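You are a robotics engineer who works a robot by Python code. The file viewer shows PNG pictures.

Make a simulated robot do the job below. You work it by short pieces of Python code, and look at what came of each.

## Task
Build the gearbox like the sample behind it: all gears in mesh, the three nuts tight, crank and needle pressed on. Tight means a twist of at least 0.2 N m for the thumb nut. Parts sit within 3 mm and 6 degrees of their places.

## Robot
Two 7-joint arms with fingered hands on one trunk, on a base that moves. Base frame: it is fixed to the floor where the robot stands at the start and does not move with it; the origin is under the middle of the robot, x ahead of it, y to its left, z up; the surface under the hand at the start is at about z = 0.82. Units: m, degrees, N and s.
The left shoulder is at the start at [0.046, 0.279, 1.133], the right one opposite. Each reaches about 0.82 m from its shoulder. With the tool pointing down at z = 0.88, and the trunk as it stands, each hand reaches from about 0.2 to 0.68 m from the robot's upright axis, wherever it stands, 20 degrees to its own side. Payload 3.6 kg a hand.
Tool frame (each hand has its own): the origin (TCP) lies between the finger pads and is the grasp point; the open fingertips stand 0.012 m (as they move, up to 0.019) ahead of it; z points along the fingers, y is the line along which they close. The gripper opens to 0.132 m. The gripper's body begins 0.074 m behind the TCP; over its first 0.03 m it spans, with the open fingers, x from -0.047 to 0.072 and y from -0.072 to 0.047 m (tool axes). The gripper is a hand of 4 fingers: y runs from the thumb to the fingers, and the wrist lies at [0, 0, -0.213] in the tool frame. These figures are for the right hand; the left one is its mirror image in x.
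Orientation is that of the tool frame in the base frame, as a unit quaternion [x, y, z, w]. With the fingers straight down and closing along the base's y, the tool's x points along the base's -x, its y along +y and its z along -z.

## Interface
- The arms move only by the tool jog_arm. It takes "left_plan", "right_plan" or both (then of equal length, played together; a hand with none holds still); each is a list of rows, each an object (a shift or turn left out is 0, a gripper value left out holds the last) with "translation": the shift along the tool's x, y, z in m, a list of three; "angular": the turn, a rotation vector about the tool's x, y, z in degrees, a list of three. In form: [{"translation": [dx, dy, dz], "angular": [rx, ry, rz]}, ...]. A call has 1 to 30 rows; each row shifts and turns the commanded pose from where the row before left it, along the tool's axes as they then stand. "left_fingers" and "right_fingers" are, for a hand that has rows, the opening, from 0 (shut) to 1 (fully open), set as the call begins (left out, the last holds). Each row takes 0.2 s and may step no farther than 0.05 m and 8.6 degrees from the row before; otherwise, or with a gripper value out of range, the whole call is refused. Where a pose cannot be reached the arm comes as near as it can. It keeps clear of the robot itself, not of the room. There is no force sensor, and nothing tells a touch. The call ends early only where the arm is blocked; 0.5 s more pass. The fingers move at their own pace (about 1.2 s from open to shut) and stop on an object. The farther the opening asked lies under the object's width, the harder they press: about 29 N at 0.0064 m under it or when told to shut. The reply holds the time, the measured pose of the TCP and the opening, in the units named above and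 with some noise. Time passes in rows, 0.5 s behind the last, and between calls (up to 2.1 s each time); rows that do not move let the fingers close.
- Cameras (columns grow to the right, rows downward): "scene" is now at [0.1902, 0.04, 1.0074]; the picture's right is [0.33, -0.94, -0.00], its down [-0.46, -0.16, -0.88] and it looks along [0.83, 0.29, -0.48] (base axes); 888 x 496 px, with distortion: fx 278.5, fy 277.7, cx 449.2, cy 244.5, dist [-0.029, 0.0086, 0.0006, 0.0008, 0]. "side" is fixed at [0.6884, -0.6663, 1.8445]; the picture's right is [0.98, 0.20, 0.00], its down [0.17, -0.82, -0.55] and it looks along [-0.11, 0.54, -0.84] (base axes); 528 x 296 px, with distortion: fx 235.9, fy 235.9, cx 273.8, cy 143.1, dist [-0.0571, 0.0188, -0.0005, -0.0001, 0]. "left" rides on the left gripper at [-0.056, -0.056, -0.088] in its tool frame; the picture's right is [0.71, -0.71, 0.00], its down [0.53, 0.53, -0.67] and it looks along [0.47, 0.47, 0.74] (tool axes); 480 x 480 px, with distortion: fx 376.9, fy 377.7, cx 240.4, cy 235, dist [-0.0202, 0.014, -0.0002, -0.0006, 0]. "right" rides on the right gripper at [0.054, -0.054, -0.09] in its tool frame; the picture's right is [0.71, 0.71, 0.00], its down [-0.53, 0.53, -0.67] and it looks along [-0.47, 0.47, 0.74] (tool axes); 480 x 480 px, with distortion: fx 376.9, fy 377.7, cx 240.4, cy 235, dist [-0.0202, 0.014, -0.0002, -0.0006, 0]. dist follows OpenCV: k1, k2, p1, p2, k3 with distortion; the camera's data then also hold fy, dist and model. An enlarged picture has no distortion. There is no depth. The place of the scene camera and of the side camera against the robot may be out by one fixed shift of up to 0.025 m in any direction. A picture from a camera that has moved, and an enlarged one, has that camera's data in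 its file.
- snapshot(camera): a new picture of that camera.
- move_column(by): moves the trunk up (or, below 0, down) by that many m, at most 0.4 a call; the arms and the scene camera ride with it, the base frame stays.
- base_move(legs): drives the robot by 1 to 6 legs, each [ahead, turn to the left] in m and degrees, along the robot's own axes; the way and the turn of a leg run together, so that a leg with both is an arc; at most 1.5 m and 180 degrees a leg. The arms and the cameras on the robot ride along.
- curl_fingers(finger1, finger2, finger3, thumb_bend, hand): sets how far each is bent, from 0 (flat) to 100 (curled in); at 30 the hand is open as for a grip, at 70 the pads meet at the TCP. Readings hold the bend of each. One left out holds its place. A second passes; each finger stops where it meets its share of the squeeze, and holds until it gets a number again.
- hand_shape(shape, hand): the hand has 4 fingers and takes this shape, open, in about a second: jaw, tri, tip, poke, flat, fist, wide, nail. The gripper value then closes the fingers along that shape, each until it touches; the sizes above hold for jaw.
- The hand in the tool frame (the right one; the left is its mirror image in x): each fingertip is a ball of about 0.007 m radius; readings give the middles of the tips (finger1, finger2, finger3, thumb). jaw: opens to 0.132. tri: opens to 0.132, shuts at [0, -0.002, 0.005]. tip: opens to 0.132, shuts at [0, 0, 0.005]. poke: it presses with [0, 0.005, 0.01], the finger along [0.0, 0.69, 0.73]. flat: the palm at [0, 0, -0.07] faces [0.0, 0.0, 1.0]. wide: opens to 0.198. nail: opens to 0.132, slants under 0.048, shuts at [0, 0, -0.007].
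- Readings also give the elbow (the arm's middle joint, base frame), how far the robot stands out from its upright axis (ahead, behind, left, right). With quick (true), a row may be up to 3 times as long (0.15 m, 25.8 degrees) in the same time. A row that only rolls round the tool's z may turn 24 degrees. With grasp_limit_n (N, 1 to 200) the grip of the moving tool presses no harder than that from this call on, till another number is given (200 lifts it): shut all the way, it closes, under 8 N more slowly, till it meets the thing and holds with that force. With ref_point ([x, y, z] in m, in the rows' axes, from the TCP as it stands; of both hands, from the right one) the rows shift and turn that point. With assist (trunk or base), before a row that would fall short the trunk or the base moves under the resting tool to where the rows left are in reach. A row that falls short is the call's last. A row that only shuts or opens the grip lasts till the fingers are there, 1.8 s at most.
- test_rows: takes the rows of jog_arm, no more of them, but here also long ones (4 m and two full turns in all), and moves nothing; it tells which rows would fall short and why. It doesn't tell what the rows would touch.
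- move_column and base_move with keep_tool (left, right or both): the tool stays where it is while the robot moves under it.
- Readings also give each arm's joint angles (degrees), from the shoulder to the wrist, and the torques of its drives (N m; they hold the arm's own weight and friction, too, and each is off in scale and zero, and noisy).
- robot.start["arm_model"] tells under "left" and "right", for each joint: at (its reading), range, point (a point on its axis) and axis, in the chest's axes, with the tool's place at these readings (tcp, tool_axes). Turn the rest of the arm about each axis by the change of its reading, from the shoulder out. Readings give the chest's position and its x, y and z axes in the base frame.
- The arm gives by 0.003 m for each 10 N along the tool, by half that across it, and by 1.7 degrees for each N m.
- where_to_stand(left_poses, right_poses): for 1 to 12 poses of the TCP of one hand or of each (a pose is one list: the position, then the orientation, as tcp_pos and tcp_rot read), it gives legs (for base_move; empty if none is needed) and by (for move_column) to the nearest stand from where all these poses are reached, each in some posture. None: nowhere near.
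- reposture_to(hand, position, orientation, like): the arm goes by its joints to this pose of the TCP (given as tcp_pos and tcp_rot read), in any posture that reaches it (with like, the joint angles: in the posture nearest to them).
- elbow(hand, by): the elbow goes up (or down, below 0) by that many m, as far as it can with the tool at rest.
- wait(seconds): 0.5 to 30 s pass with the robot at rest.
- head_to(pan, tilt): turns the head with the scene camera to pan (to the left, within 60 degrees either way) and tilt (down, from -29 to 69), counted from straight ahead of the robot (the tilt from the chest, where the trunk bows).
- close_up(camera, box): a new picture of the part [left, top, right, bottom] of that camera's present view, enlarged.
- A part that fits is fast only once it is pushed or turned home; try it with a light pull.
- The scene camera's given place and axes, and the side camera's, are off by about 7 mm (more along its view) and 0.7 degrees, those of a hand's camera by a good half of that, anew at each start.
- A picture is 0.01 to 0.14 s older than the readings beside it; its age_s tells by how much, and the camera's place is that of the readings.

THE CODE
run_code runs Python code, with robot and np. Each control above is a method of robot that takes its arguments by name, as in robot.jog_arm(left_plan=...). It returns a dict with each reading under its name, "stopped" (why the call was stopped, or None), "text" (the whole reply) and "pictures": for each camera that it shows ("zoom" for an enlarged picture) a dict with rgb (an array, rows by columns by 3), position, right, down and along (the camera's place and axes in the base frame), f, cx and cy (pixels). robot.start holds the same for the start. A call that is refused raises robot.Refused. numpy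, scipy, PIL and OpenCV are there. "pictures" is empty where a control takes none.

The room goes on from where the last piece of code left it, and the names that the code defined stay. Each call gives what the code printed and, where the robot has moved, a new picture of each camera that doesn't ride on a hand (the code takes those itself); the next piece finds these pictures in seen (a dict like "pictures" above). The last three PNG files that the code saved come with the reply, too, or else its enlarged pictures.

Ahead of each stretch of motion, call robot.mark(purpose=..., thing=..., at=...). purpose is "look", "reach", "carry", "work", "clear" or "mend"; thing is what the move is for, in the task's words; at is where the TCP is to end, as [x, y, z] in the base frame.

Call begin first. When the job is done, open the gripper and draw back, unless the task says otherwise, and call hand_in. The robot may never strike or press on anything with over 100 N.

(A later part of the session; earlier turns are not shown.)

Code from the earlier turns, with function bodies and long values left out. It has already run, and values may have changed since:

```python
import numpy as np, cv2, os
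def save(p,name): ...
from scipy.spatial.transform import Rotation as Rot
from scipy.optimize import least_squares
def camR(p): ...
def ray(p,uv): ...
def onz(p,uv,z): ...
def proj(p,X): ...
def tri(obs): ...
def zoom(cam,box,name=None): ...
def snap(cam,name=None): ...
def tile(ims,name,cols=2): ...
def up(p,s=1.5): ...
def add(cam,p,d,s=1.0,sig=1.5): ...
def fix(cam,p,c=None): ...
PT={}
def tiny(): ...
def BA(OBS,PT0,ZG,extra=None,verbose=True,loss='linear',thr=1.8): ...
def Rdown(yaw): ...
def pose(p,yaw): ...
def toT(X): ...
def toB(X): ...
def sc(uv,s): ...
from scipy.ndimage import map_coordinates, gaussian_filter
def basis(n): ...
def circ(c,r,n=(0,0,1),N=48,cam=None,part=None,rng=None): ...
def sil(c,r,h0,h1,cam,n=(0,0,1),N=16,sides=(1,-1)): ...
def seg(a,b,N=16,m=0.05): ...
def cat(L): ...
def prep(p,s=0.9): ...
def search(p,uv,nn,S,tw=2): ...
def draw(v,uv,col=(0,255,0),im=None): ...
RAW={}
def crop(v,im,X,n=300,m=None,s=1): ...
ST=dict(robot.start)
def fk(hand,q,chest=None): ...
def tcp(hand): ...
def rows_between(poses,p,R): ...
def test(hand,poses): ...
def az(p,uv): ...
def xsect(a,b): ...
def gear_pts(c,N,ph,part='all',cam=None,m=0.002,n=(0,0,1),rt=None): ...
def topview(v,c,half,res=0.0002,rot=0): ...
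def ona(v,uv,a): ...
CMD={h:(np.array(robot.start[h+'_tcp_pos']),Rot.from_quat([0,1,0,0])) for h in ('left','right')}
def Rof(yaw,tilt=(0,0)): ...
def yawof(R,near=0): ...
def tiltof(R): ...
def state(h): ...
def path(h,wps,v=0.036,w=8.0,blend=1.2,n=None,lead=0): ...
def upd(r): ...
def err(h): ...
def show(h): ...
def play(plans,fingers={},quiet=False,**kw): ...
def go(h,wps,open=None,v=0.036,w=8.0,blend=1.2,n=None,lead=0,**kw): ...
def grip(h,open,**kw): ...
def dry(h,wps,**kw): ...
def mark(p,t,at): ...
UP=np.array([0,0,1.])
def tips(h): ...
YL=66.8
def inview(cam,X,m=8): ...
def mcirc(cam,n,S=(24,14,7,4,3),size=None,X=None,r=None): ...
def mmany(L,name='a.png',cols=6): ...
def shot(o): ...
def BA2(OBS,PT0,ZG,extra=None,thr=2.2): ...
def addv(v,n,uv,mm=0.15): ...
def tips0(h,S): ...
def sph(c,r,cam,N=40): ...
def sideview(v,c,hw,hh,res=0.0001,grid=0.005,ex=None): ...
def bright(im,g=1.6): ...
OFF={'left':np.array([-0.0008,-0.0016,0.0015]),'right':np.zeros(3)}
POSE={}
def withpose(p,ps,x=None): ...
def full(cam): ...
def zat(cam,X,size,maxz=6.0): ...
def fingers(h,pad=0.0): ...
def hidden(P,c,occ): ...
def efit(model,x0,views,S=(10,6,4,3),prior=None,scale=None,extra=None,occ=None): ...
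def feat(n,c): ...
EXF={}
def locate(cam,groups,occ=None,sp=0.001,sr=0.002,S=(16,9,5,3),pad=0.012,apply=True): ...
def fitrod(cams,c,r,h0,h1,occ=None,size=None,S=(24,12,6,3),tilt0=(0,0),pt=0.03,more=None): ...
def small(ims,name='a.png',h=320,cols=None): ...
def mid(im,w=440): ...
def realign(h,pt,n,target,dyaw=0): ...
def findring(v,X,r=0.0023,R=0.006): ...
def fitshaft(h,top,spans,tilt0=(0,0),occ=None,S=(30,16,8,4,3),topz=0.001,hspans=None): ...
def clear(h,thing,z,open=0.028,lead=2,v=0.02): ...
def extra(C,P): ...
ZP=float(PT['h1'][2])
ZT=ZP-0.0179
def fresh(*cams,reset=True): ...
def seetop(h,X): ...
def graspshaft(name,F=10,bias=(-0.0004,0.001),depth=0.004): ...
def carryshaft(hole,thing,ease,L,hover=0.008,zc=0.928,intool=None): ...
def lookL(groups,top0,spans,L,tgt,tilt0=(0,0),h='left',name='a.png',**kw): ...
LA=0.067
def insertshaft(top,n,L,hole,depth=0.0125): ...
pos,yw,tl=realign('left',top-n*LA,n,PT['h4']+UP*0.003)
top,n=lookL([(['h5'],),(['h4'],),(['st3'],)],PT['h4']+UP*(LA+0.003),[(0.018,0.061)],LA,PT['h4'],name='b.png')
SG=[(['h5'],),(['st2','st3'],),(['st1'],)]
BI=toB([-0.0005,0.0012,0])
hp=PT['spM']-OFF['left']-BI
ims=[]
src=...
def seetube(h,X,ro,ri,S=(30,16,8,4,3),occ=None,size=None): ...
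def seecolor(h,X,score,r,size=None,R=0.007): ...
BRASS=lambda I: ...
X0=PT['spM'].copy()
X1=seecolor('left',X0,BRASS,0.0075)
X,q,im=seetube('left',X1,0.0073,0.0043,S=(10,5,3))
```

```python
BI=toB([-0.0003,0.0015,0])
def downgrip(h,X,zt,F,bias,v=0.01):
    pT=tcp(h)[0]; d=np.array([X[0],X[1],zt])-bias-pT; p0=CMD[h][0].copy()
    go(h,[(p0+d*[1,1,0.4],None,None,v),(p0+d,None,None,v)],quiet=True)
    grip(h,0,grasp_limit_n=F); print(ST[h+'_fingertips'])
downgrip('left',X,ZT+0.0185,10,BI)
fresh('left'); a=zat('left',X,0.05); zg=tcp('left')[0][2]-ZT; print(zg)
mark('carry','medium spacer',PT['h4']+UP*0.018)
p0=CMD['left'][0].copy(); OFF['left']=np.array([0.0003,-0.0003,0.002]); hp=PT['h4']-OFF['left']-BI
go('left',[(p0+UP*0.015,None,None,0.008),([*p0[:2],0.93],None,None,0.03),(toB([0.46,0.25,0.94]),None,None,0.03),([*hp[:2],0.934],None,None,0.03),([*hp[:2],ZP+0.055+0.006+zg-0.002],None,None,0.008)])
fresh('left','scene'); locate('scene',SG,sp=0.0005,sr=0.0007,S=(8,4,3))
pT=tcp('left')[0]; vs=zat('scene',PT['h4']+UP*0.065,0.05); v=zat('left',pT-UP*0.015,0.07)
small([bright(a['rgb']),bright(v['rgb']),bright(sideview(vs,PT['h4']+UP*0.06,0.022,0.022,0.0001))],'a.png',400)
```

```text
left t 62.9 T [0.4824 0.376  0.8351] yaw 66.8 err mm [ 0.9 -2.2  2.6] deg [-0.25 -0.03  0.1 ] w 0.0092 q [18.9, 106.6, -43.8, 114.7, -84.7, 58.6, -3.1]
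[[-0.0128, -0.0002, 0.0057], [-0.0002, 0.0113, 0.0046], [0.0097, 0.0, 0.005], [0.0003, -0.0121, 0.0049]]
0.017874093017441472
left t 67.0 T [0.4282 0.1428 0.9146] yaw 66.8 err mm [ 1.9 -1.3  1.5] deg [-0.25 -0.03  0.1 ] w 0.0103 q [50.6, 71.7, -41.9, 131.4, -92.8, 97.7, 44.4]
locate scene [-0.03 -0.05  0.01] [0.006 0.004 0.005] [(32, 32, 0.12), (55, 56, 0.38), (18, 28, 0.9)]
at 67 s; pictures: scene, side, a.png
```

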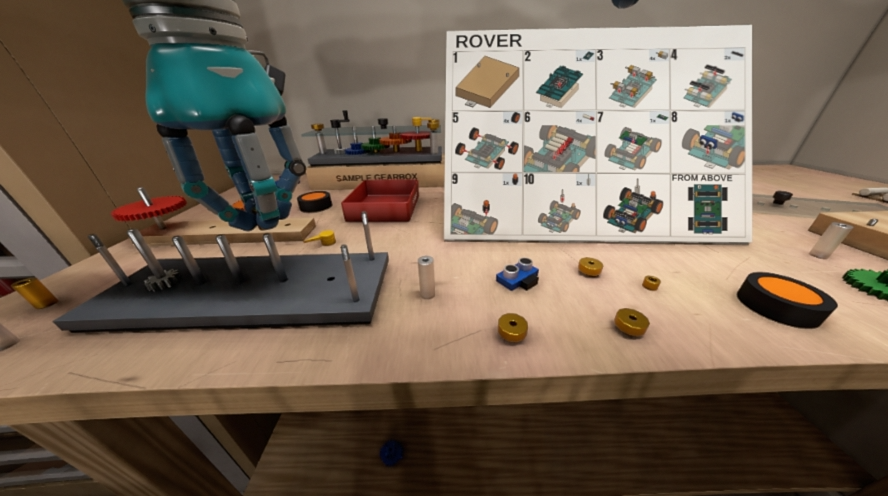

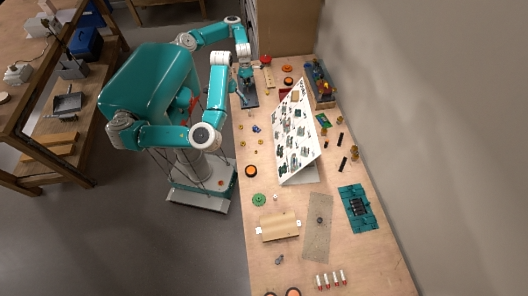

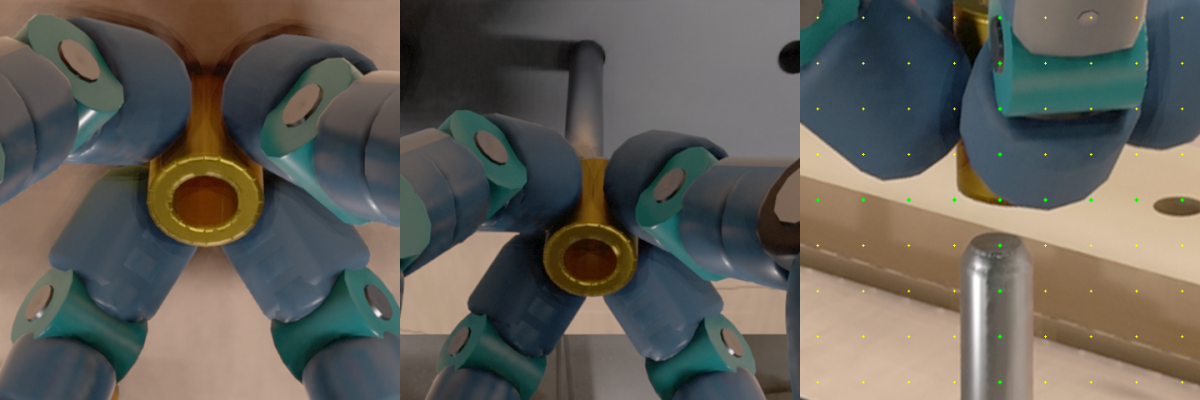

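```python
src='''
def fittube(h,top,H,ro,ri,seed=None,S=(26,14,7,4,3),pt=0.02,pz=0.001,ch=0.0004,pad=0.0):
    """held tube: top centre guess; returns bottom centre, axis"""
    top=np.array(top,float); F=fingers(h,pad)
    if seed is not None: top=seecolor(h,top,seed,ro)
    top,q0,_=seetube(h,top,ro-0.0001,ri,S=(12,6,3))
    vt=zat(h,top,2*ro+0.018); u=proj(vt,top)
    views=[zat('scene',top-UP*H*0.55,H+0.022),zat(h,top-UP*H*0.6,max(0.03,H*0.9))]
    def model(x,i,v):
        n=np.array([x[3],x[4],1]); n/=np.linalg.norm(n); c=top+x[:3]
        L=[sil(c,ro,-0.001,-H+0.001,v,n,N=int(H/0.0007)),circ(c-n*(H-ch),ro,n,N=64,cam=v,part='near',rng=80)]
        if i==0: L.append(circ(c-n*ch/2,ro-ch/2,n,N=48,cam=v,part='far',rng=85))
        return cat(L)
    x,q,ims=efit(model,np.zeros(5),views,S=S,prior=[0.003,0.003,pz,pt,pt],occ=F,scale=[1e-3]*3+[.02]*2,extra=lambda x:1.5*(proj(vt,top+x[:3])-u))
    n=np.array([x[3],x[4],1]); n/=np.linalg.norm(n); c=top+x[:3]; print('tube',q0,q,'top-tcp',(toT(c-tcp(h)[0])*1000).round(2),'lean',np.degrees(toT(n))[:2].round(2))
    return c-n*H,n,[mid(i) for i in ims]+[draw(vt,proj(vt,cat([circ(c,ro,n),circ(c,ri,n)])[0]),im=bright(vt['rgb']))]
def fitpost(cams,base,H,r,lo,hi,occ=None,S=(10,5,3),pt=0.008,pb=0.0005):
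    """standing rod: returns its top"""
    base=np.array(base,float); views=[zat(k,base+UP*(lo+hi)/2,hi-lo+0.02) for k in cams]
    x,q,ims=efit(lambda x,i,v:sil(base+[x[0],x[1],0],r,lo,hi,v,[x[2],x[3],1],N=30),np.zeros(4),views,S=S,prior=[pb,pb,pt,pt],occ=occ,scale=[1e-3,1e-3,.02,.02])
    t=base+[x[0]+x[2]*H,x[1]+x[3]*H,H]; print('post',q,'base',(toT([x[0],x[1],0])*1000).round(2)[:2],'top',(toT(t-base)*1000).round(2)[:2])
    return t,[mid(i) for i in ims]
'''
open('lib11.py','w').write(src); exec(src)
F=fingers('left'); locate('left',[(['h5'],),(['st3'],)],occ=F,sp=0.0012,sr=0.0007)
tp,ip=fitpost(['scene','left'],PT['h4'],0.055,0.004,0.002,0.051,occ=F+[(pT+UP*0.002,pT-UP*0.016,0.009)])
bot,n,it=fittube('left',pT+UP*0.0025+BI,0.02,0.0075,0.0043,seed=BRASS)
print(toT(bot-tp)*1000); small(ip[1:]+it,'a.png',320)
```

```text
locate left [ 0.41 -0.34 -0.42] [-0.002 -0.004  0.001] [(32, 32, 0.14), (16, 28, 0.32)]
post [(55, 60, 0.19), (44, 60, 0.41)] base [-0.47 -0.11] top [-0.8  -0.06]
tube [(39, 72, 0.98)] [(25, 112, 0.36), (15, 88, 0.25)] top-tcp [1.25 1.13 2.69] lean [2.49 0.71]
[ 2.6255 -2.0668  6.1223]
at 67 s; pictures: a.png
```

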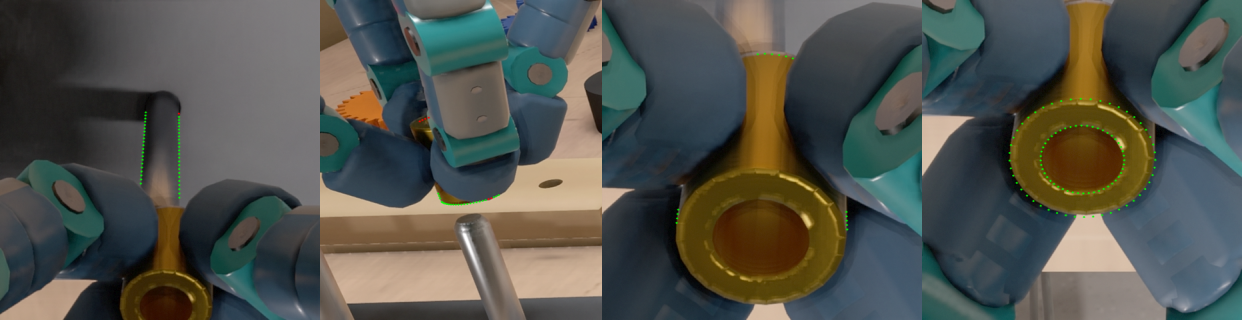

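```python
def shift(h,d,v=0.003,**kw): return go(h,[(CMD[h][0]+np.array(d),None,None,v)],**kw)
shift('left',toB([-0.0026,0.002,-0.0036]))
def looktube(h,groups,tp,H,ro,ri,above,seed=BRASS,pt=0.008,name='a.png',**kw):
    fresh(h,'scene'); locate('scene',SG,sp=0.0005,sr=0.0007,S=(8,4,3)); F=fingers(h); locate(h,groups,occ=F,sp=0.0012,sr=0.0007)
    bot,n,it=fittube(h,above,H,ro,ri,seed=seed,pt=pt,**kw); print('bottom-target',(toT(bot-tp)*1000).round(2))
    vs=zat('scene',tp+UP*0.008,0.045); small(it+[bright(sideview(vs,tp+UP*0.005,0.018,0.018,0.0001))],name,300)
    return bot,n
bot,n=looktube('left',[(['h5'],),(['st3'],)],tp,0.02,0.0075,0.0043,tp+UP*0.0225)
```

```text
left t 68.1 T [0.4256 0.1448 0.911 ] yaw 66.8 err mm [ 0.9 -1.2  2.5] deg [-0.25 -0.03  0.1 ] w 0.0092 q [50.0, 72.1, -41.9, 132.0, -93.1, 97.3, 44.5]
locate scene [-0.07 -0.05  0.02] [0.005 0.004 0.007] [(32, 32, 0.12), (55, 56, 0.38), (19, 28, 0.92)]
locate left [ 0.64 -0.77 -0.23] [-0.002 -0.003  0.001] [(32, 32, 0.18), (13, 28, 0.35)]
tube [(48, 72, 0.78)] [(22, 112, 0.74), (6, 88, 0.75)] top-tcp [ 0.56 -0.12  1.91] lean [-0.66  1.03]
bottom-target [-0.49 -0.93  2.72]
at 68 s; pictures: scene, side, a.png
```

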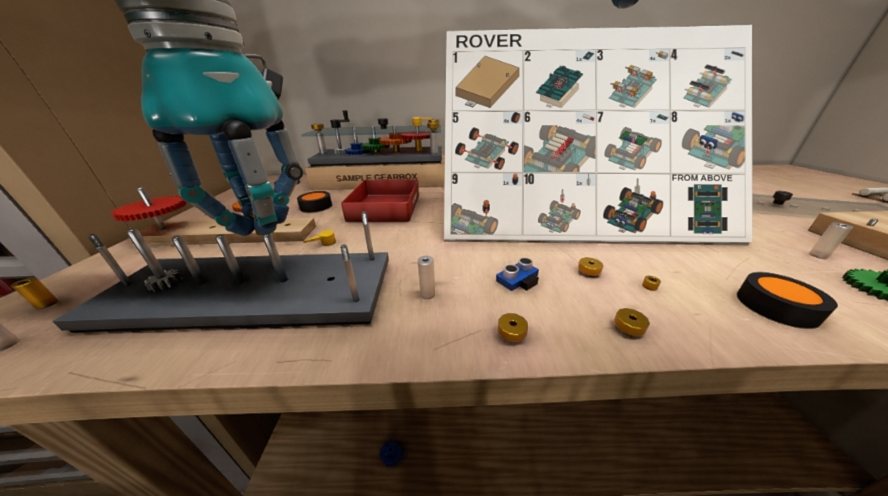

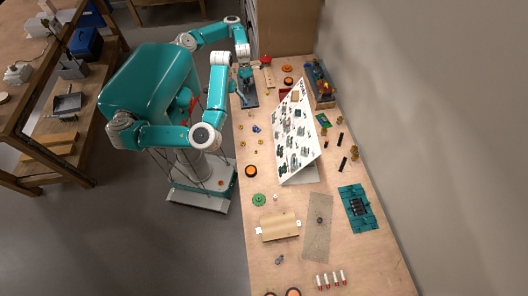

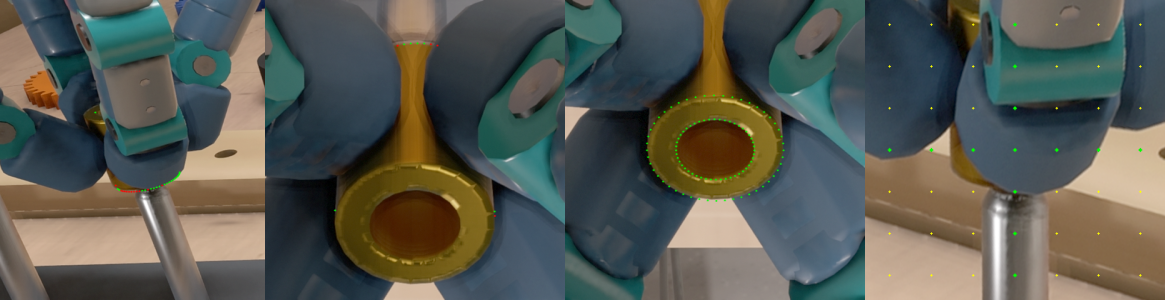

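```python
def thread(h,gap,H,dxy=(0,0,0),end=(0,0,0),first=0.007,v=0.009,extra_z=0.0003):
    p0=CMD[h][0]+np.array(dxy); e0=err(h)[0][2]
    go(h,[(p0-UP*gap*0.5,None,None,0.002),(p0-UP*(gap+first),None,None,0.002)],blend=0.8); e1=err(h)[0][2]
    if e1-e0>2.6: print('BLOCKED?'); return False
    pe=p0+np.array(end)-UP*(gap+H+extra_z)
    go(h,[(pe+UP*0.006,None,None,v),(pe,None,None,0.003)]); print(ST[h+'_fingertips']); return True
thread('left',0.0027,0.055,dxy=toB([0.0003,0.0004,0]),end=toB([0.0005,0,0]))
fresh('left','scene'); locate('scene',SG,sp=0.0005,sr=0.0007,S=(8,4,3)); vs=zat('scene',PT['h4']+UP*0.025,0.08); v=zat('left',tcp('left')[0],0.08)
small([bright(sideview(vs,PT['h4']+UP*0.03,0.03,0.04,0.000167)),bright(v['rgb'])],'a.png',400)
```

```text
left t 70.0 T [0.4259 0.1452 0.9013] yaw 66.8 err mm [ 1.4 -0.7  1.7] deg [-0.25 -0.03  0.1 ] w 0.0093 q [48.9, 71.8, -42.7, 131.8, -94.7, 96.5, 44.1]
left t 72.5 T [0.4264 0.1452 0.853 ] yaw 66.8 err mm [ 0.6 -1.3  3.2] deg [-0.25 -0.03  0.1 ] w 0.0092 q [44.0, 69.6, -46.6, 130.4, -102.8, 92.6, 42.7]
[[-0.0106, 0.0003, 0.0054], [0.0001, 0.0115, 0.0052], [0.0108, 0.0001, 0.0055], [0.0005, -0.0113, 0.0051]]
locate scene [-0.05 -0.07  0.01] [0.006 0.004 0.006] [(32, 32, 0.1), (55, 56, 0.36), (19, 28, 0.88)]
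at 72 s; pictures: scene, side, a.png
```

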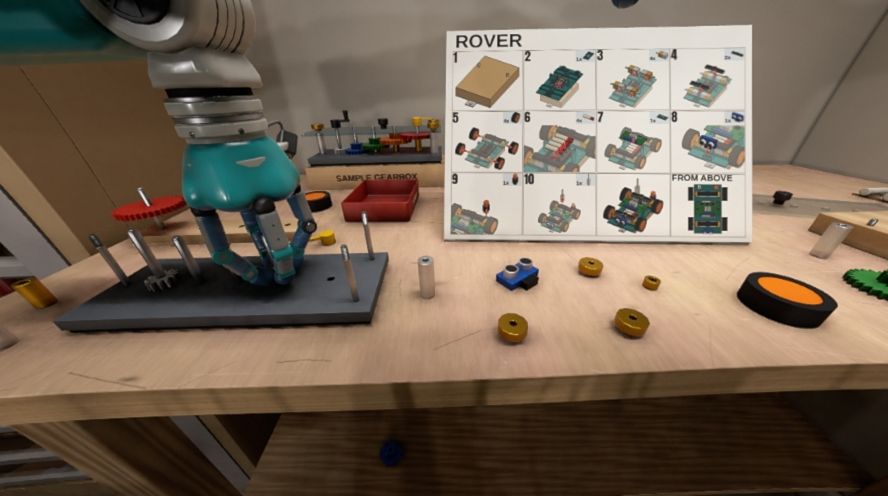

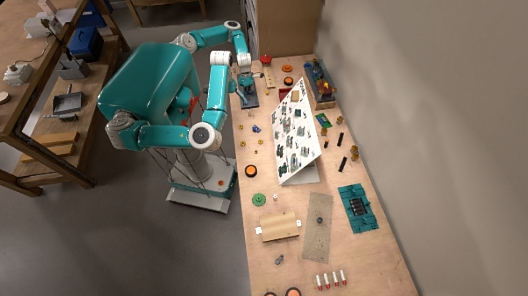

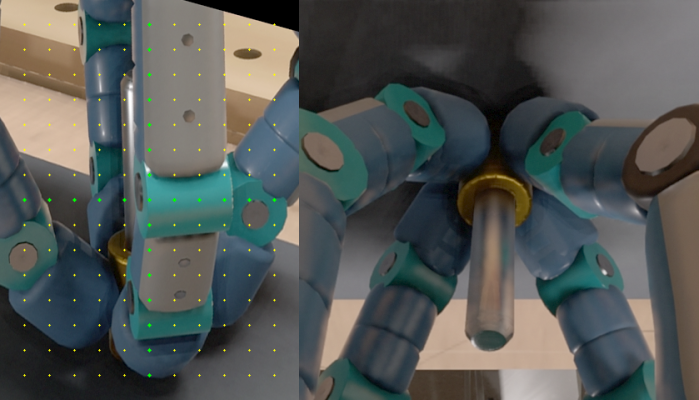

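```python
src='''
def fmodel(p,R,rs,pad=0.0):
    L=[]
    for t in rs:
        r=np.hypot(*t[:2]); e=np.array([t[0],t[1],0])/r; z=np.array([0,0,1.]); d=r-0.0212
        J=p+R.apply([e*(r+0.0022)+z*0.005,e*(0.033+0.88*d)-z*0.0028,e*(0.0356+0.85*d)-z*0.0066,e*(0.047+0.74*d)-z*0.0333,e*0.036-z*0.078])
        L+=[(J[0],J[1],0.0088+pad),(J[2],J[3],0.0092+pad),(J[3],J[4],0.0098+pad)]
    L.append((p+R.apply([0,0,-0.112]),p+R.apply([0,0,-0.2]),0.045))
    return L
def fingers(h,pad=0.0): return fmodel(*tcp(h),np.array(ST[h+'_fingertips']),pad)
def clearance(h,p,yaw,opening,obs):
    r=opening/2+0.0062; R=Rof(yaw); L=fmodel(np.array(p),R,[(r,0),(0,r),(-r,0),(0,-r)])[:-1]
    c=np.array(p)+R.apply([-0.06 if h=='left' else 0.06,-0.06,-0.10]); L.append((c,c+UP*0.005,0.019))
    L+=[(np.array(p)+R.apply([a,b,-0.08]),np.array(p)+R.apply([a,b,-0.1]),0.012) for a,b in ((0,0),(.02,0),(-.02,0),(0,.02),(0,-.02))]
    out={}
    for k,(cc,ro,z1) in obs.items():
        m=9
        for a,b,rr in L:
            Q=a+np.outer(np.linspace(0,1,15),b-a); dr=np.maximum(np.linalg.norm(Q[:,:2]-cc[:2],axis=1)-ro,0); dz=np.maximum(Q[:,2]-z1,0); m=min(m,(np.hypot(dr,dz)-rr).min())
        out[k]=round(m*1000,1)
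    return out
'''
open('lib12.py','w').write(src); exec(src)
ob={'st2':(PT['st2'],.003,ZP+.06),'st3':(PT['st3'],.003,ZP+.06),'C':(PT['h4'],.004,ZP+.055)}
for y in (0,15,22,30,45): print(y,clearance('left',PT['h5']+UP*0.029,YL+y,0.022,ob))
print(clearance('left',[*PT['spL'][:2],ZT+0.029],YL,0.032,{'so3':(PT['so3'],.008,ZT+.044),'st1':(PT['st1'],.003,ZP+.06)}),clearance('left',[*PT['spL'][:2],ZT+0.029],YL-22,0.032,{'so3':(PT['so3'],.008,ZT+.044),'st1':(PT['st1'],.003,ZP+.06)}))
clear('left','medium spacer',0.922,open=0.03,v=0.025)
mark('reach','long spacer',[*PT['spL'][:2],ZT+0.029])
OFF['left']=np.array([0.001,-0.0015,0.0025]); hp=PT['spL']+toB([0.001,0.0005,0])-OFF['left']-BI
go('left',[(toB([0.43,0.2,0.937]),YL,(0,0),0.032),([*hp[:2],0.935],None,None,0.032),([*hp[:2],ZT+0.062],None,None,0.02)])
fresh('left','scene'); X0=PT['spL'].copy(); X0[2]=ZT+0.03
X1=seecolor('left',X0,BRASS,0.0075); X,q,im=seetube('left',X1,0.0073,0.0043,S=(10,5,3)); print(toT(X1-X0)*1000,toT(X-X0)*1000,q,toT(X-tcp('left')[0])*1000)
small([im,bright(RAW['left']['rgb'])],'a.png',320)
```

```text
0 {'st2': np.float64(-5.0), 'st3': np.float64(-5.4), 'C': np.float64(22.1)}
15 {'st2': np.float64(1.9), 'st3': np.float64(1.9), 'C': np.float64(11.9)}
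22 {'st2': np.float64(7.0), 'st3': np.float64(7.1), 'C': np.float64(6.9)}
30 {'st2': np.float64(13.1), 'st3': np.float64(13.2), 'C': np.float64(1.5)}
45 {'st2': np.float64(23.9), 'st3': np.float64(23.4), 'C': np.float64(-4.5)}
{'so3': np.float64(8.8), 'st1': np.float64(48.6)} {'so3': np.float64(6.1), 'st1': np.float64(33.5)}
left t 77.9 T [0.4232 0.3989 0.8818] yaw 66.8 err mm [0.3 0.6 0.1] deg [0.1  0.06 0.1 ] w 0.0296 q [22.9, 125.4, -55.5, 126.4, -74.8, 47.2, -9.5]
[1.3748 1.2806 0.    ] [1.3109 1.1942 0.    ] [(55, 72, 0.72)] [ -0.0809   0.0033 -32.0741]
at 78 s; pictures: scene, side, a.png
```

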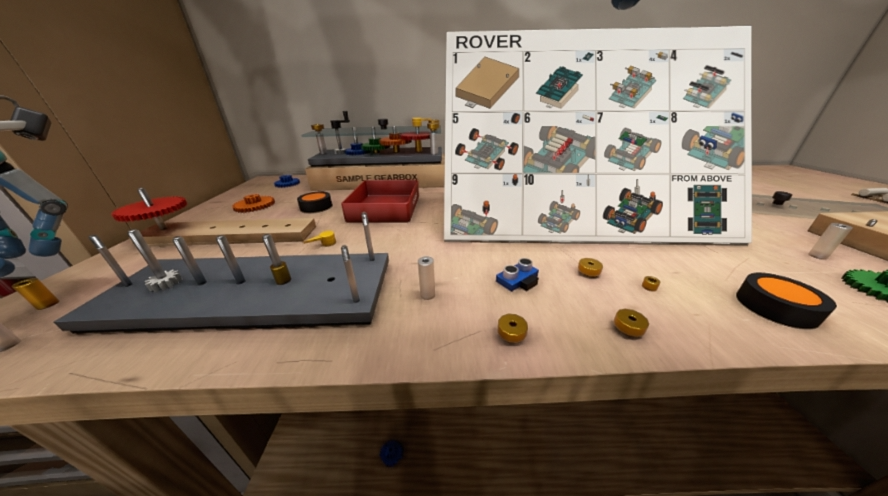

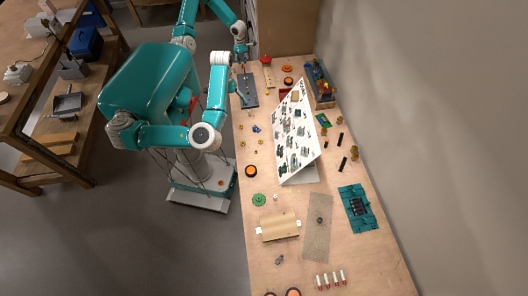

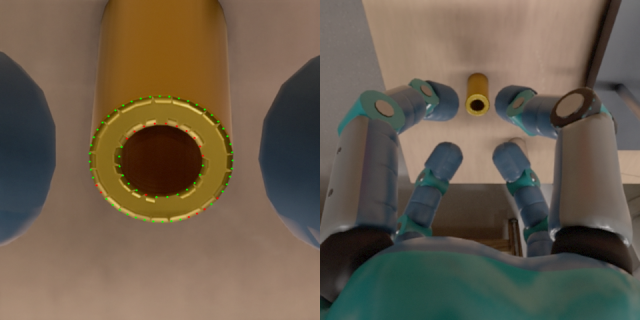

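```python
downgrip('left',X,ZT+0.0285,10,BI); zg=tcp('left')[0][2]-ZT
mark('carry','long spacer',PT['h5']+UP*0.0285)
p0=CMD['left'][0].copy(); OFF['left']=toB([0.0018,-0.0016,0.002]); hp=PT['h5']-OFF['left']-Rot.from_euler('z',-22,degrees=True).apply(BI)
go('left',[(p0+UP*0.015,None,None,0.008),([*p0[:2],0.94],None,None,0.03),(toB([0.45,0.25,0.955]),YL-11,None,0.032),([*hp[:2],0.94],YL-22,None,0.032),([*hp[:2],ZP+0.03+zg],None,None,0.02),([*hp[:2],ZP+0.008+zg-0.002],None,None,0.008)])
SG=[(['h5'],),(['st1'],),(['eN'],toB([0.376,0.07,ZP]),0.05),(['eR'],toB([0.40,0.0417,ZP]),0.05)]
bot,n=looktube('left',[(['h5'],),(['st3'],),(['eR'],toB([0.45,0.0417,ZP]),0.06)],PT['h5'],0.03,0.0075,0.0043,tcp('left')[0]+UP*0.002+BI)
```

```text
left t 80.6 T [0.4234 0.3974 0.8483] yaw 66.8 err mm [0.  1.2 1.1] deg [ 0.16 -0.03  0.1 ] w 0.01 q [20.1, 120.4, -55.9, 125.4, -81.5, 45.3, -5.1]
[[-0.0106, -0.0004, 0.0047], [-0.0002, 0.0111, 0.0053], [0.0124, 0.0005, 0.0043], [0.0005, -0.0112, 0.0052]]
left t 85.5 T [0.4259 0.094  0.8733] yaw 44.8 err mm [ 0.8 -1.1  2.7] deg [-0.06 -0.15 -0.13] w 0.01 q [53.8, 61.2, -51.0, 127.1, -100.8, 97.0, 27.3]
locate scene [ 0.15 -0.43  0.74] [ 0.067  0.156 -0.006] [(25, 32, 0.67), (18, 28, 0.69), (20, 60, 0.11), (30, 30, 0.08)]
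locate left [-0.2  -0.29  0.94] [-0.007  0.002  0.012] [(15, 32, 0.34), (28, 28, 0.37), (18, 30, 0.12)]
tube [(45, 72, 0.66)] [(55, 140, 0.39), (17, 116, 0.67)] top-tcp [-0.72  0.66  0.22] lean [-1.54  1.19]
bottom-target [-1.69 -1.22  8.56]
at 86 s; pictures: scene, side, a.png
```

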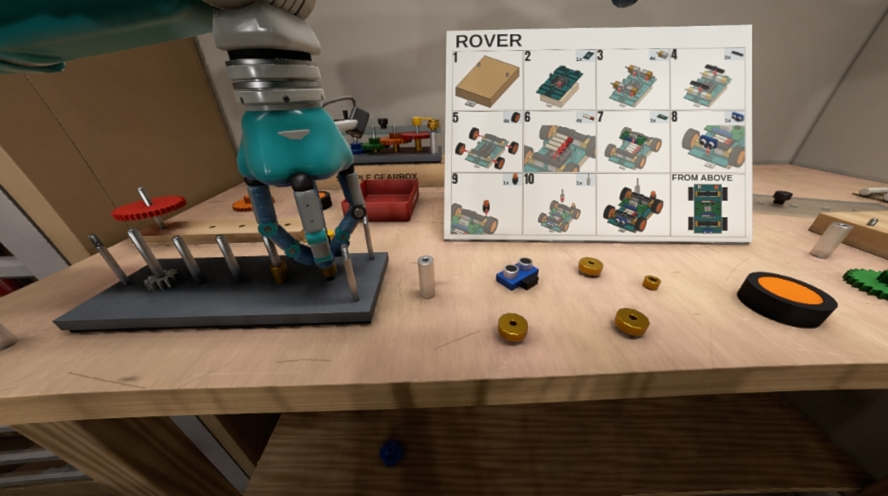

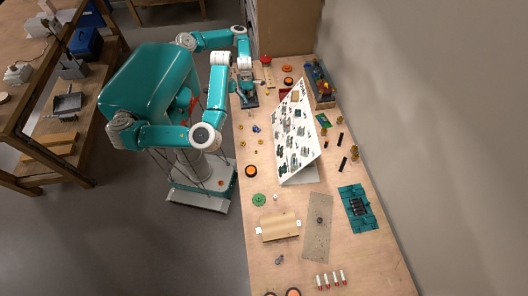

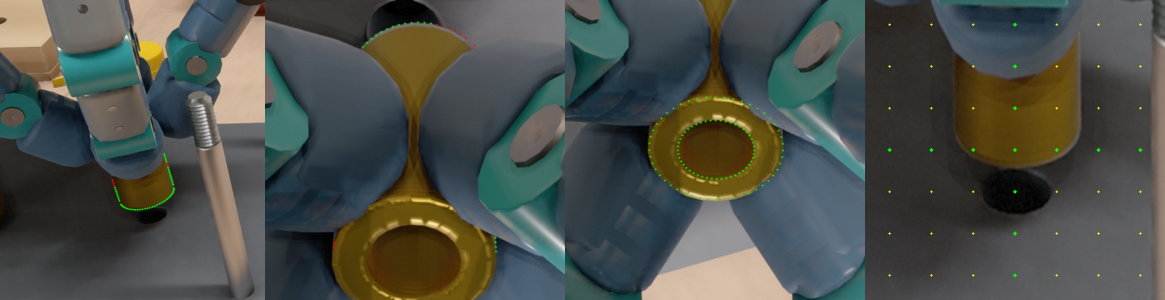

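```python
p0=CMD['left'][0]+toB([0.0016,0.0011,0])
go('left',[(p0-UP*0.005,None,None,0.003),(p0-UP*0.009,None,None,0.002)])
SG=[(['st1'],),(['eN'],toB([0.376,0.07,ZP]),0.05),(['eR'],toB([0.40,0.0417,ZP]),0.05)]
bot,n=looktube('left',[(['st3'],),(['eR'],toB([0.45,0.0417,ZP]),0.06)],PT['h5'],0.03,0.0075,0.0043,PT['h5']+UP*0.03,pz=0.0005)
```

```text
left t 87.2 T [0.4275 0.0951 0.8643] yaw 44.8 err mm [1.8 0.1 2.9] deg [-0.06 -0.15 -0.13] w 0.01 q [52.9, 61.2, -51.6, 126.3, -102.2, 96.2, 26.3]
locate scene [-0.39 -0.42  0.38] [ 0.011  0.003 -0.002] [(18, 28, 0.96), (20, 60, 0.27), (30, 30, 0.06)]
locate left [1.3  1.16 3.6 ] [-0.001 -0.     0.003] [(27, 28, 0.15), (18, 30, 0.09)]
tube [(39, 72, 1.04)] [(57, 140, 0.42), (15, 116, 0.64)] top-tcp [ 1.02 -0.22  0.43] lean [2.86 0.42]
bottom-target [ 0.78  0.22 -0.  ]
at 87 s; pictures: scene, side, a.png
```

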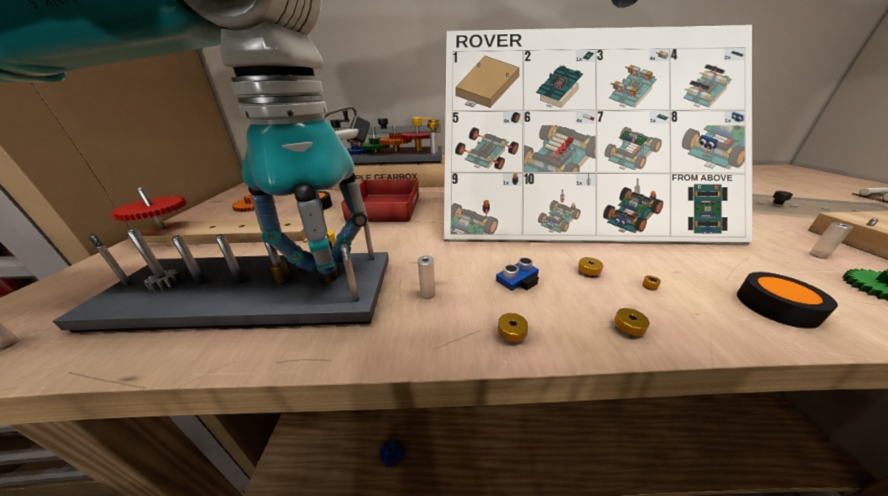

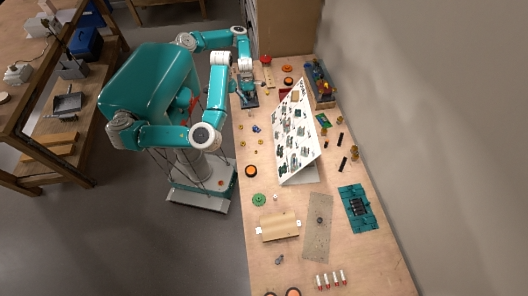

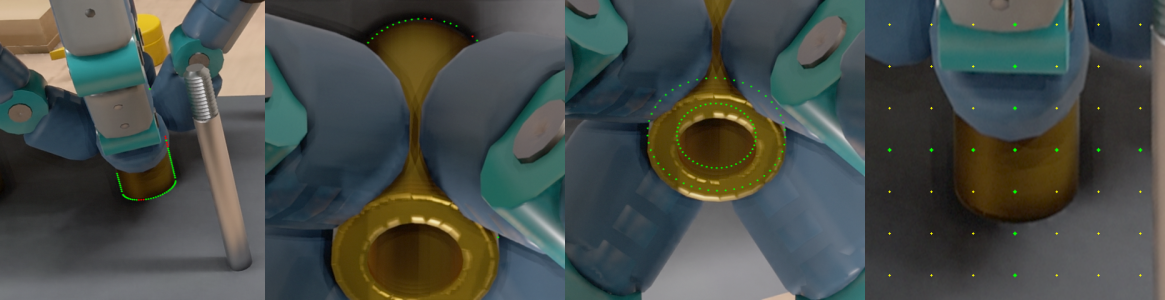

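```python
src='''
def efit(model,x0,views,S=(10,6,4,3),prior=None,scale=None,extra=None,occ=None,pw=2.0):
    x=np.array(x0,float); x00=x.copy()
    def ev(x,i):
        o=model(x,i,views[i]); return o[0],o[1],(o[2] if len(o)>2 else views[i])
    for s in S:
        dat=[]; fs=max(0.8,s/4)
        for i,v in enumerate(views):
            P,T,c=ev(x,i); uv=np.atleast_2d(proj(c,P)); t=np.atleast_2d(proj(c,P+1e-4*T))-uv; t/=np.linalg.norm(t,axis=1)[:,None]+1e-12
            nn=np.c_[t[:,1],-t[:,0]]; off,w=search(v,uv,nn,s)
            oc=v.get('occ',occ)
            if oc: w=w*~hidden(P,np.array(c['position']),oc)
            dat.append((uv+off[:,None]*nn,nn,w))
        def raw(x):
            r=[]
            for i,(q,nn,w) in enumerate(dat):
                P,T,c=ev(x,i); r.append(((np.atleast_2d(proj(c,P))-q)*nn).sum(1))
            return np.concatenate(r)
        W=np.concatenate([d[2] for d in dat])
        def res(x):
            e=raw(x); r=[W*np.sign(e)*fs*np.sqrt(np.log1p((e/fs)**2))]
            if prior is not None: r.append(pw*(x-x00)/np.array(prior))
            if extra is not None: r.append(np.array(extra(x)))
            return np.concatenate(r)
        x=least_squares(res,x,x_scale=scale if scale is not None else 1e-3,max_nfev=30).x
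    r=raw(x); k=0; q=[]; ims=[]
    for i,(_,_,w) in enumerate(dat):
        e=np.abs(r[k:k+len(w)]); k+=len(w); g=w>0.2
        q.append((int((g&(e<1.5)).sum()),len(w),round(float(np.median(e[g])),2) if g.any() else None))
        P,T,c=ev(x,i); uv=np.atleast_2d(proj(c,P))
        ims.append(draw(views[i],uv[g&(e>=1.5)],(255,0,0),im=draw(views[i],uv[g&(e<1.5)],im=bright(views[i]['rgb'],1.4))))
    return x,q,ims
'''
open('lib13.py','w').write(src); exec(src)
s8=open('lib8.py').read(); a=s8.index('def locate'); b=s8.index('def fitrod')
src=s8[a:b].replace("prior=[sp/3]*3+[sr/3]*3","prior=[sp,sp,sp*0.7]+[sr]*3"); open('lib14.py','w').write(src); exec(src)
print(clearance('left',[*PT['so3'][:2],ZT+0.04],YL,0.032,{'st1':(PT['st1'],.003,ZP+.06)}))
clear('left','long spacer',0.925,open=0.023,v=0.022)
fresh('left','scene')
mark('reach','silver sleeve',[*PT['so3'][:2],ZT+0.04])
OFF['left']=np.array([0.0003,0.0003,0.001]); hp=PT['so3']+toB([0.0005,0.0008,0])-OFF['left']-BI
go('left',[(toB([0.415,0.16,0.937]),YL-15,(0,0),0.032),([*hp[:2],0.935],YL,None,0.032),([*hp[:2],ZT+0.074],None,None,0.02)],open=0.032)
fresh('left','scene'); X0=PT['so3'].copy(); X0[2]=ZT+0.044
GREY=lambda I:np.clip(I.min(2)-1.5*(I.max(2)-I.min(2)),0,255)
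X1=seecolor('left',X0,GREY,0.008); X,q,im=seetube('left',X1,0.0078,0.0033,S=(10,5,3)); print(toT(X1-X0)*1000,toT(X-X0)*1000,q,toT(X-tcp('left')[0])*1000)
SG=[(['st2','st3'],),(['eN'],toB([0.376,0.07,ZP]),0.05),(['eR'],toB([0.40,0.0417,ZP]),0.05)]
locate('scene',SG,sp=0.0007,sr=0.002,S=(8,4,3))
v=zat('scene',PT['h5']+UP*0.015,0.05); c=PT['h5']+UP*0.03
x,q,ims=efit(lambda x,i,v:cat([circ(c+[x[0],x[1],-0.0002],0.0073,cam=v,part='far'),sil(c+[x[0],x[1],0],0.0075,-0.002,-0.028,v),circ(c+[x[0],x[1],-0.0296],0.0075,cam=v,part='near')]),[0,0],[v]); print('spL',toT([*x,0])*1000,q)
small([im,bright(RAW['left']['rgb']),mid(ims[0])],'a.png',320)
```

```text
{'st1': np.float64(22.5)}
left t 92.8 T [0.3676 0.3653 0.8938] yaw 66.8 err mm [0.9 0.1 2. ] deg [ 0.13 -0.19  0.04] w 0.0326 q [27.1, 132.9, -59.1, 141.0, -79.5, 43.5, 0.2]
[-0.2961  1.9499  0.    ] [-0.5263  1.9655  0.    ] [(44, 72, 0.98)] [ -1.7764   3.0938 -31.9741]
locate scene [0.04 0.01 0.06] [ 0.013  0.021 -0.045] [(56, 56, 0.39), (20, 60, 0.32), (30, 30, 0.62)]
spL [1.8028 0.8131 0.    ] [(64, 80, 0.29)]
at 93 s; pictures: scene, side, a.png
```

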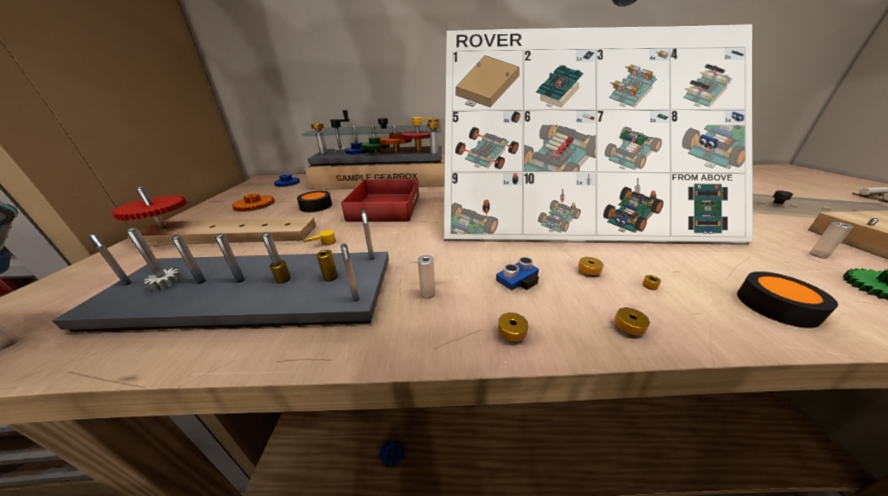

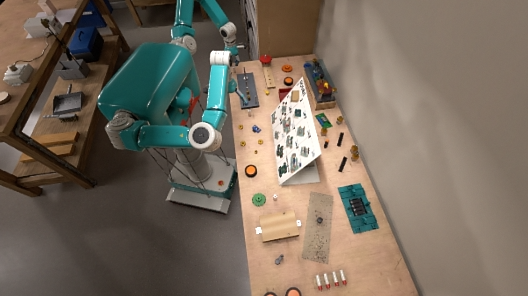

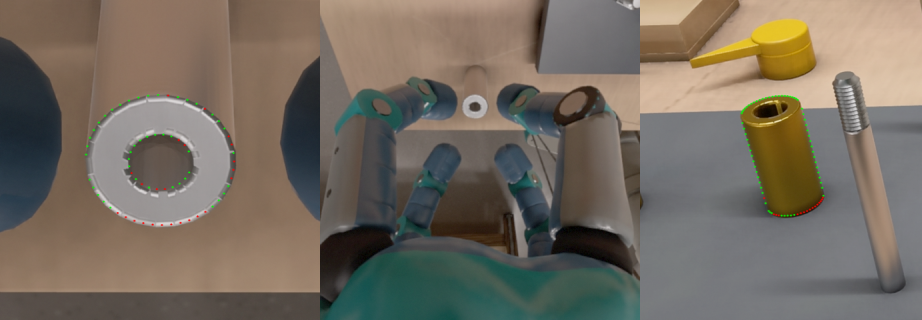

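```python
downgrip('left',X,ZT+0.041,10,BI); zg=tcp('left')[0][2]-ZT
mark('carry','silver sleeve',PT['st1']+UP*(-0.06+0.041))
p0=CMD['left'][0].copy(); OFF['left']=toB([0.001,-0.0005,0.002]); hp=PT['st1']-OFF['left']-BI
go('left',[(p0+UP*0.012,None,None,0.008),([*p0[:2],0.945],None,None,0.03),([*hp[:2],0.957],None,None,0.025),([*hp[:2],ZP+0.06+0.006+zg-0.002],None,None,0.006)])
tp=PT['st1'].copy()
def looktube(h,groups,tp,H,ro,ri,above,seed=BRASS,pt=0.012,name='a.png',**kw):
    fresh(h,'scene'); locate('scene',SG,sp=0.0007,sr=0.002,S=(8,4,3),occ=fingers(h)); F=fingers(h); il=locate(h,groups,occ=F+[(above,above-UP*H,ro+0.0005)],sp=0.001,sr=0.0015)
    bot,n,it=fittube(h,above,H,ro,ri,seed=seed,pt=pt,**kw); print('bottom-target',(toT(bot-tp)*1000).round(2))
    vs=zat('scene',tp+UP*0.008,0.045); small(it+[bright(sideview(vs,tp+UP*0.005,0.018,0.018,0.0001))],name,300)
    return bot,n,il
SG=[(['st2','st3'],),(['st1'],),(['eN'],toB([0.376,0.3,ZP]),0.05),(['eL'],toB([0.40,0.3255,ZP]),0.05)]
bot,n,il=looktube('left',[(['st1'],),(['eL'],toB([0.44,0.3255,ZP]),0.08),(['eF'],toB([0.48,0.30,ZP]),0.06)],tp,0.044,0.008,0.0033,tcp('left')[0]+UP*0.003+BI,seed=GREY)
small(il,'b.png',260)
```

```text
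left t 95.9 T [0.3662 0.3669 0.8589] yaw 66.8 err mm [1.6 0.  3.1] deg [ 0.03 -0.25 -0.06] w 0.0111 q [23.0, 127.1, -60.1, 140.0, -89.2, 41.2, 6.9]
[[-0.0121, 0.0007, 0.0051], [-0.0001, 0.0112, 0.0052], [0.0118, -0.0006, 0.0054], [0.0, -0.0114, 0.0049]]
left t 98.6 T [0.4273 0.3087 0.9439] yaw 66.8 err mm [2.3 0.1 1.9] deg [-0.1  -0.06 -0.06] w 0.0108 q [27.0, 120.0, -34.8, 132.3, -72.5, 65.6, 8.0]
locate scene [ 0.1  -0.11  0.14] [0.004 0.063 0.013] [(55, 56, 0.38), (20, 28, 0.85), (1, 60, 3.12), (25, 30, 0.42)]
locate left [-0.08 -0.73  0.25] [-0.001  0.008  0.   ] [(14, 28, 1.76), (23, 30, 0.22), (0, 60, None)]
tube [(58, 72, 0.58)] [(90, 180, 0.83), (36, 156, 1.1)] top-tcp [-0.58  0.12  3.25] lean [0.94 0.03]
bottom-target [ 0.16 -1.63  7.43]
at 99 s; pictures: scene, side, a.png, b.png
```

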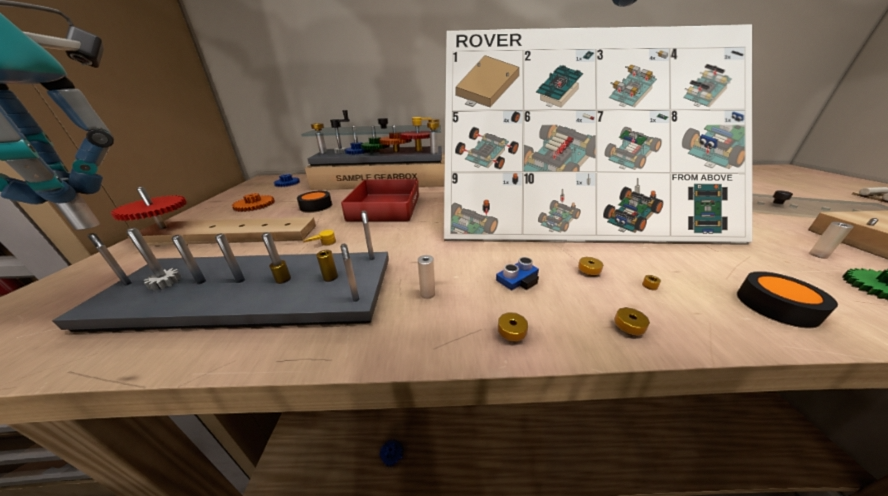

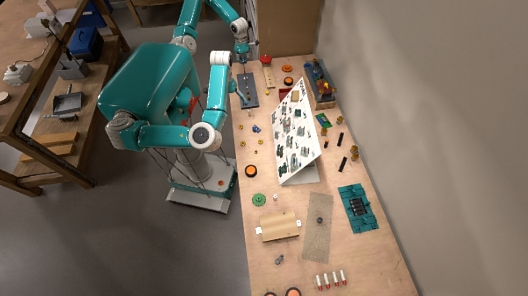

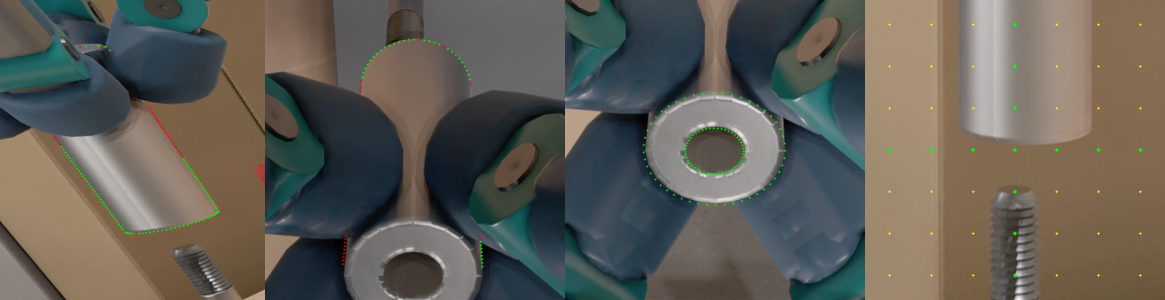

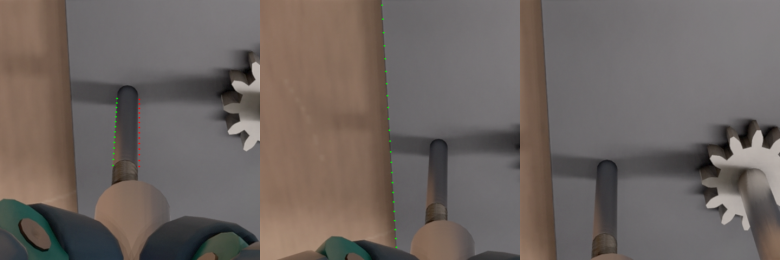

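```python
pos,yw,tl=realign('left',bot+toB([0.0003,-0.0001,0]),n,tp+UP*0.002)
go('left',[(pos,yw,tl,0.003)])
src='''
def feat(n,c):
    if n[0]=='h': return circ(PT[n],0.00412,N=32)
    if n.startswith('st'): return sil(PT[n],0.00298,-0.016,-0.057,c,N=14)
    if n=='eF': return seg(PT['cFL'],PT['cFR'],100,0.01)
    if n=='eN': return seg(PT['cNL'],PT['cNR'],100,0.01)
    if n=='eL': return seg(PT['cNL'],PT['cFL'],30,0.02)
    if n=='eR': return seg(PT['cNR'],PT['cFR'],30,0.02)
    return EXF[n](c)
'''
open('lib15.py','w').write(src); exec(src)
bot,n,il=looktube('left',[(['st1'],)],tp,0.044,0.008,0.0033,tp+UP*0.046,seed=GREY)
```

```text
left t 99.5 T [0.4261 0.3104 0.9385] yaw 66.8 err mm [3.2 0.9 3.7] deg [-0.07 -0.02  0.04] w 0.0108 q [26.4, 120.7, -36.0, 133.1, -73.9, 63.3, 8.2]
locate scene [ 0.14 -0.2   0.22] [ 0.033 -0.004  0.029] [(56, 56, 0.19), (27, 28, 0.53), (32, 100, 0.16), (0, 30, 3.6)]
locate left [0.65 1.05 0.  ] [ 0.027 -0.015 -0.01 ] [(26, 28, 0.58)]
tube [(52, 72, 0.52)] [(75, 180, 0.85), (14, 156, 1.09)] top-tcp [-0.59 -0.1   1.32] lean [ 1.05 -0.19]
bottom-target [0.03 0.38 1.9 ]
at 99 s; pictures: scene, side, a.png
```

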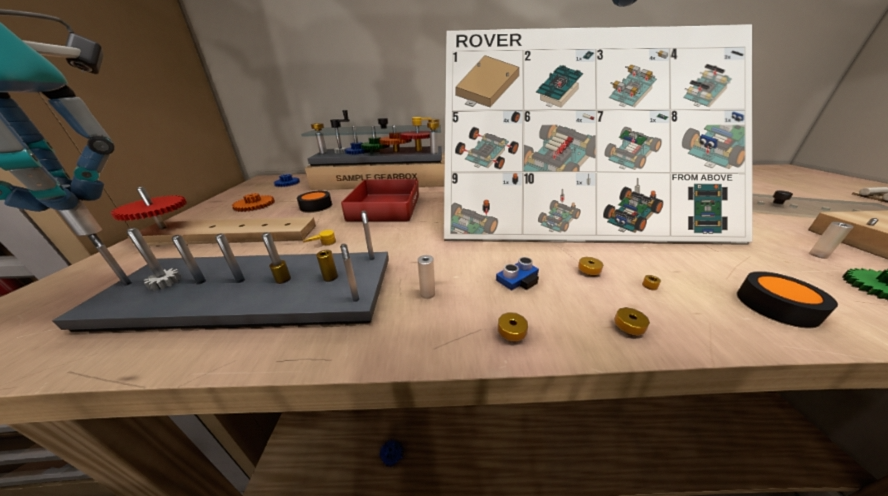

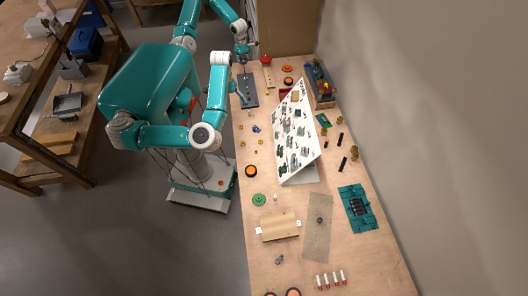

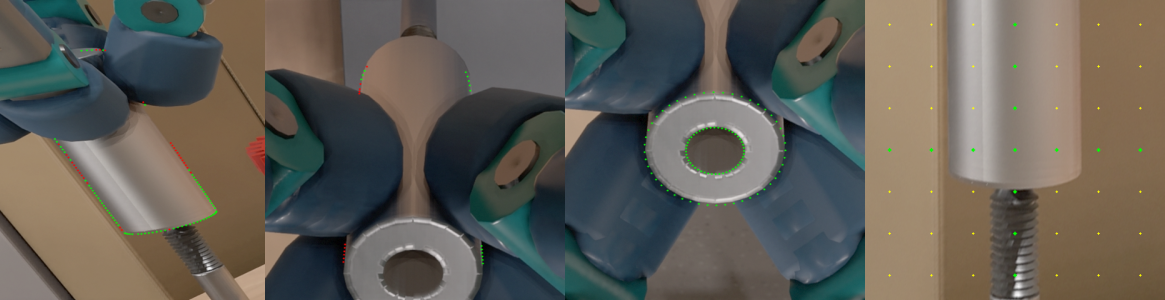

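```python
ok=thread('left',0.0019,0.06,dxy=toB([0,-0.0002,0]),extra_z=0.0005)
fresh('left','scene'); locate('scene',[(['st2','st3'],),(['eN'],toB([0.376,0.3,ZP]),0.05)],sp=0.0007,sr=0.002,S=(8,4,3)); vs=zat('scene',PT['st1']-UP*0.035,0.08); v=zat('left',tcp('left')[0],0.08)
small([bright(sideview(vs,PT['st1']-UP*0.03,0.03,0.04,0.000167)),bright(v['rgb'])],'a.png',320)
print(dry('left',[(CMD['left'][0]+UP*0.055,),(toB([0.43,0.1,0.95]),),(PT['so1']+UP*0.07,),(PT['so1'],)]))
```

```text
left t 100.9 T [0.4261 0.3102 0.9296] yaw 66.8 err mm [ 3.5  0.2 -0.8] deg [-0.07 -0.02  0.04] w 0.0109 q [25.5, 119.4, -36.3, 133.4, -76.0, 62.7, 9.6]
left t 103.0 T [0.4261 0.3102 0.8761] yaw 66.8 err mm [1.3 0.2 2.8] deg [-0.07 -0.03  0.1 ] w 0.0108 q [20.9, 111.8, -38.6, 133.0, -87.2, 60.9, 14.7]
[[-0.0121, 0.0007, 0.0051], [-0.0001, 0.0112, 0.0052], [0.0114, 0.0009, 0.0047], [-0.0002, -0.0112, 0.0048]]
locate scene [ 0.21 -0.12  0.03] [ 0.041 -0.015 -0.017] [(56, 56, 0.2), (32, 100, 0.1)]
every row is in reach
at 103 s; pictures: scene, side, a.png
```

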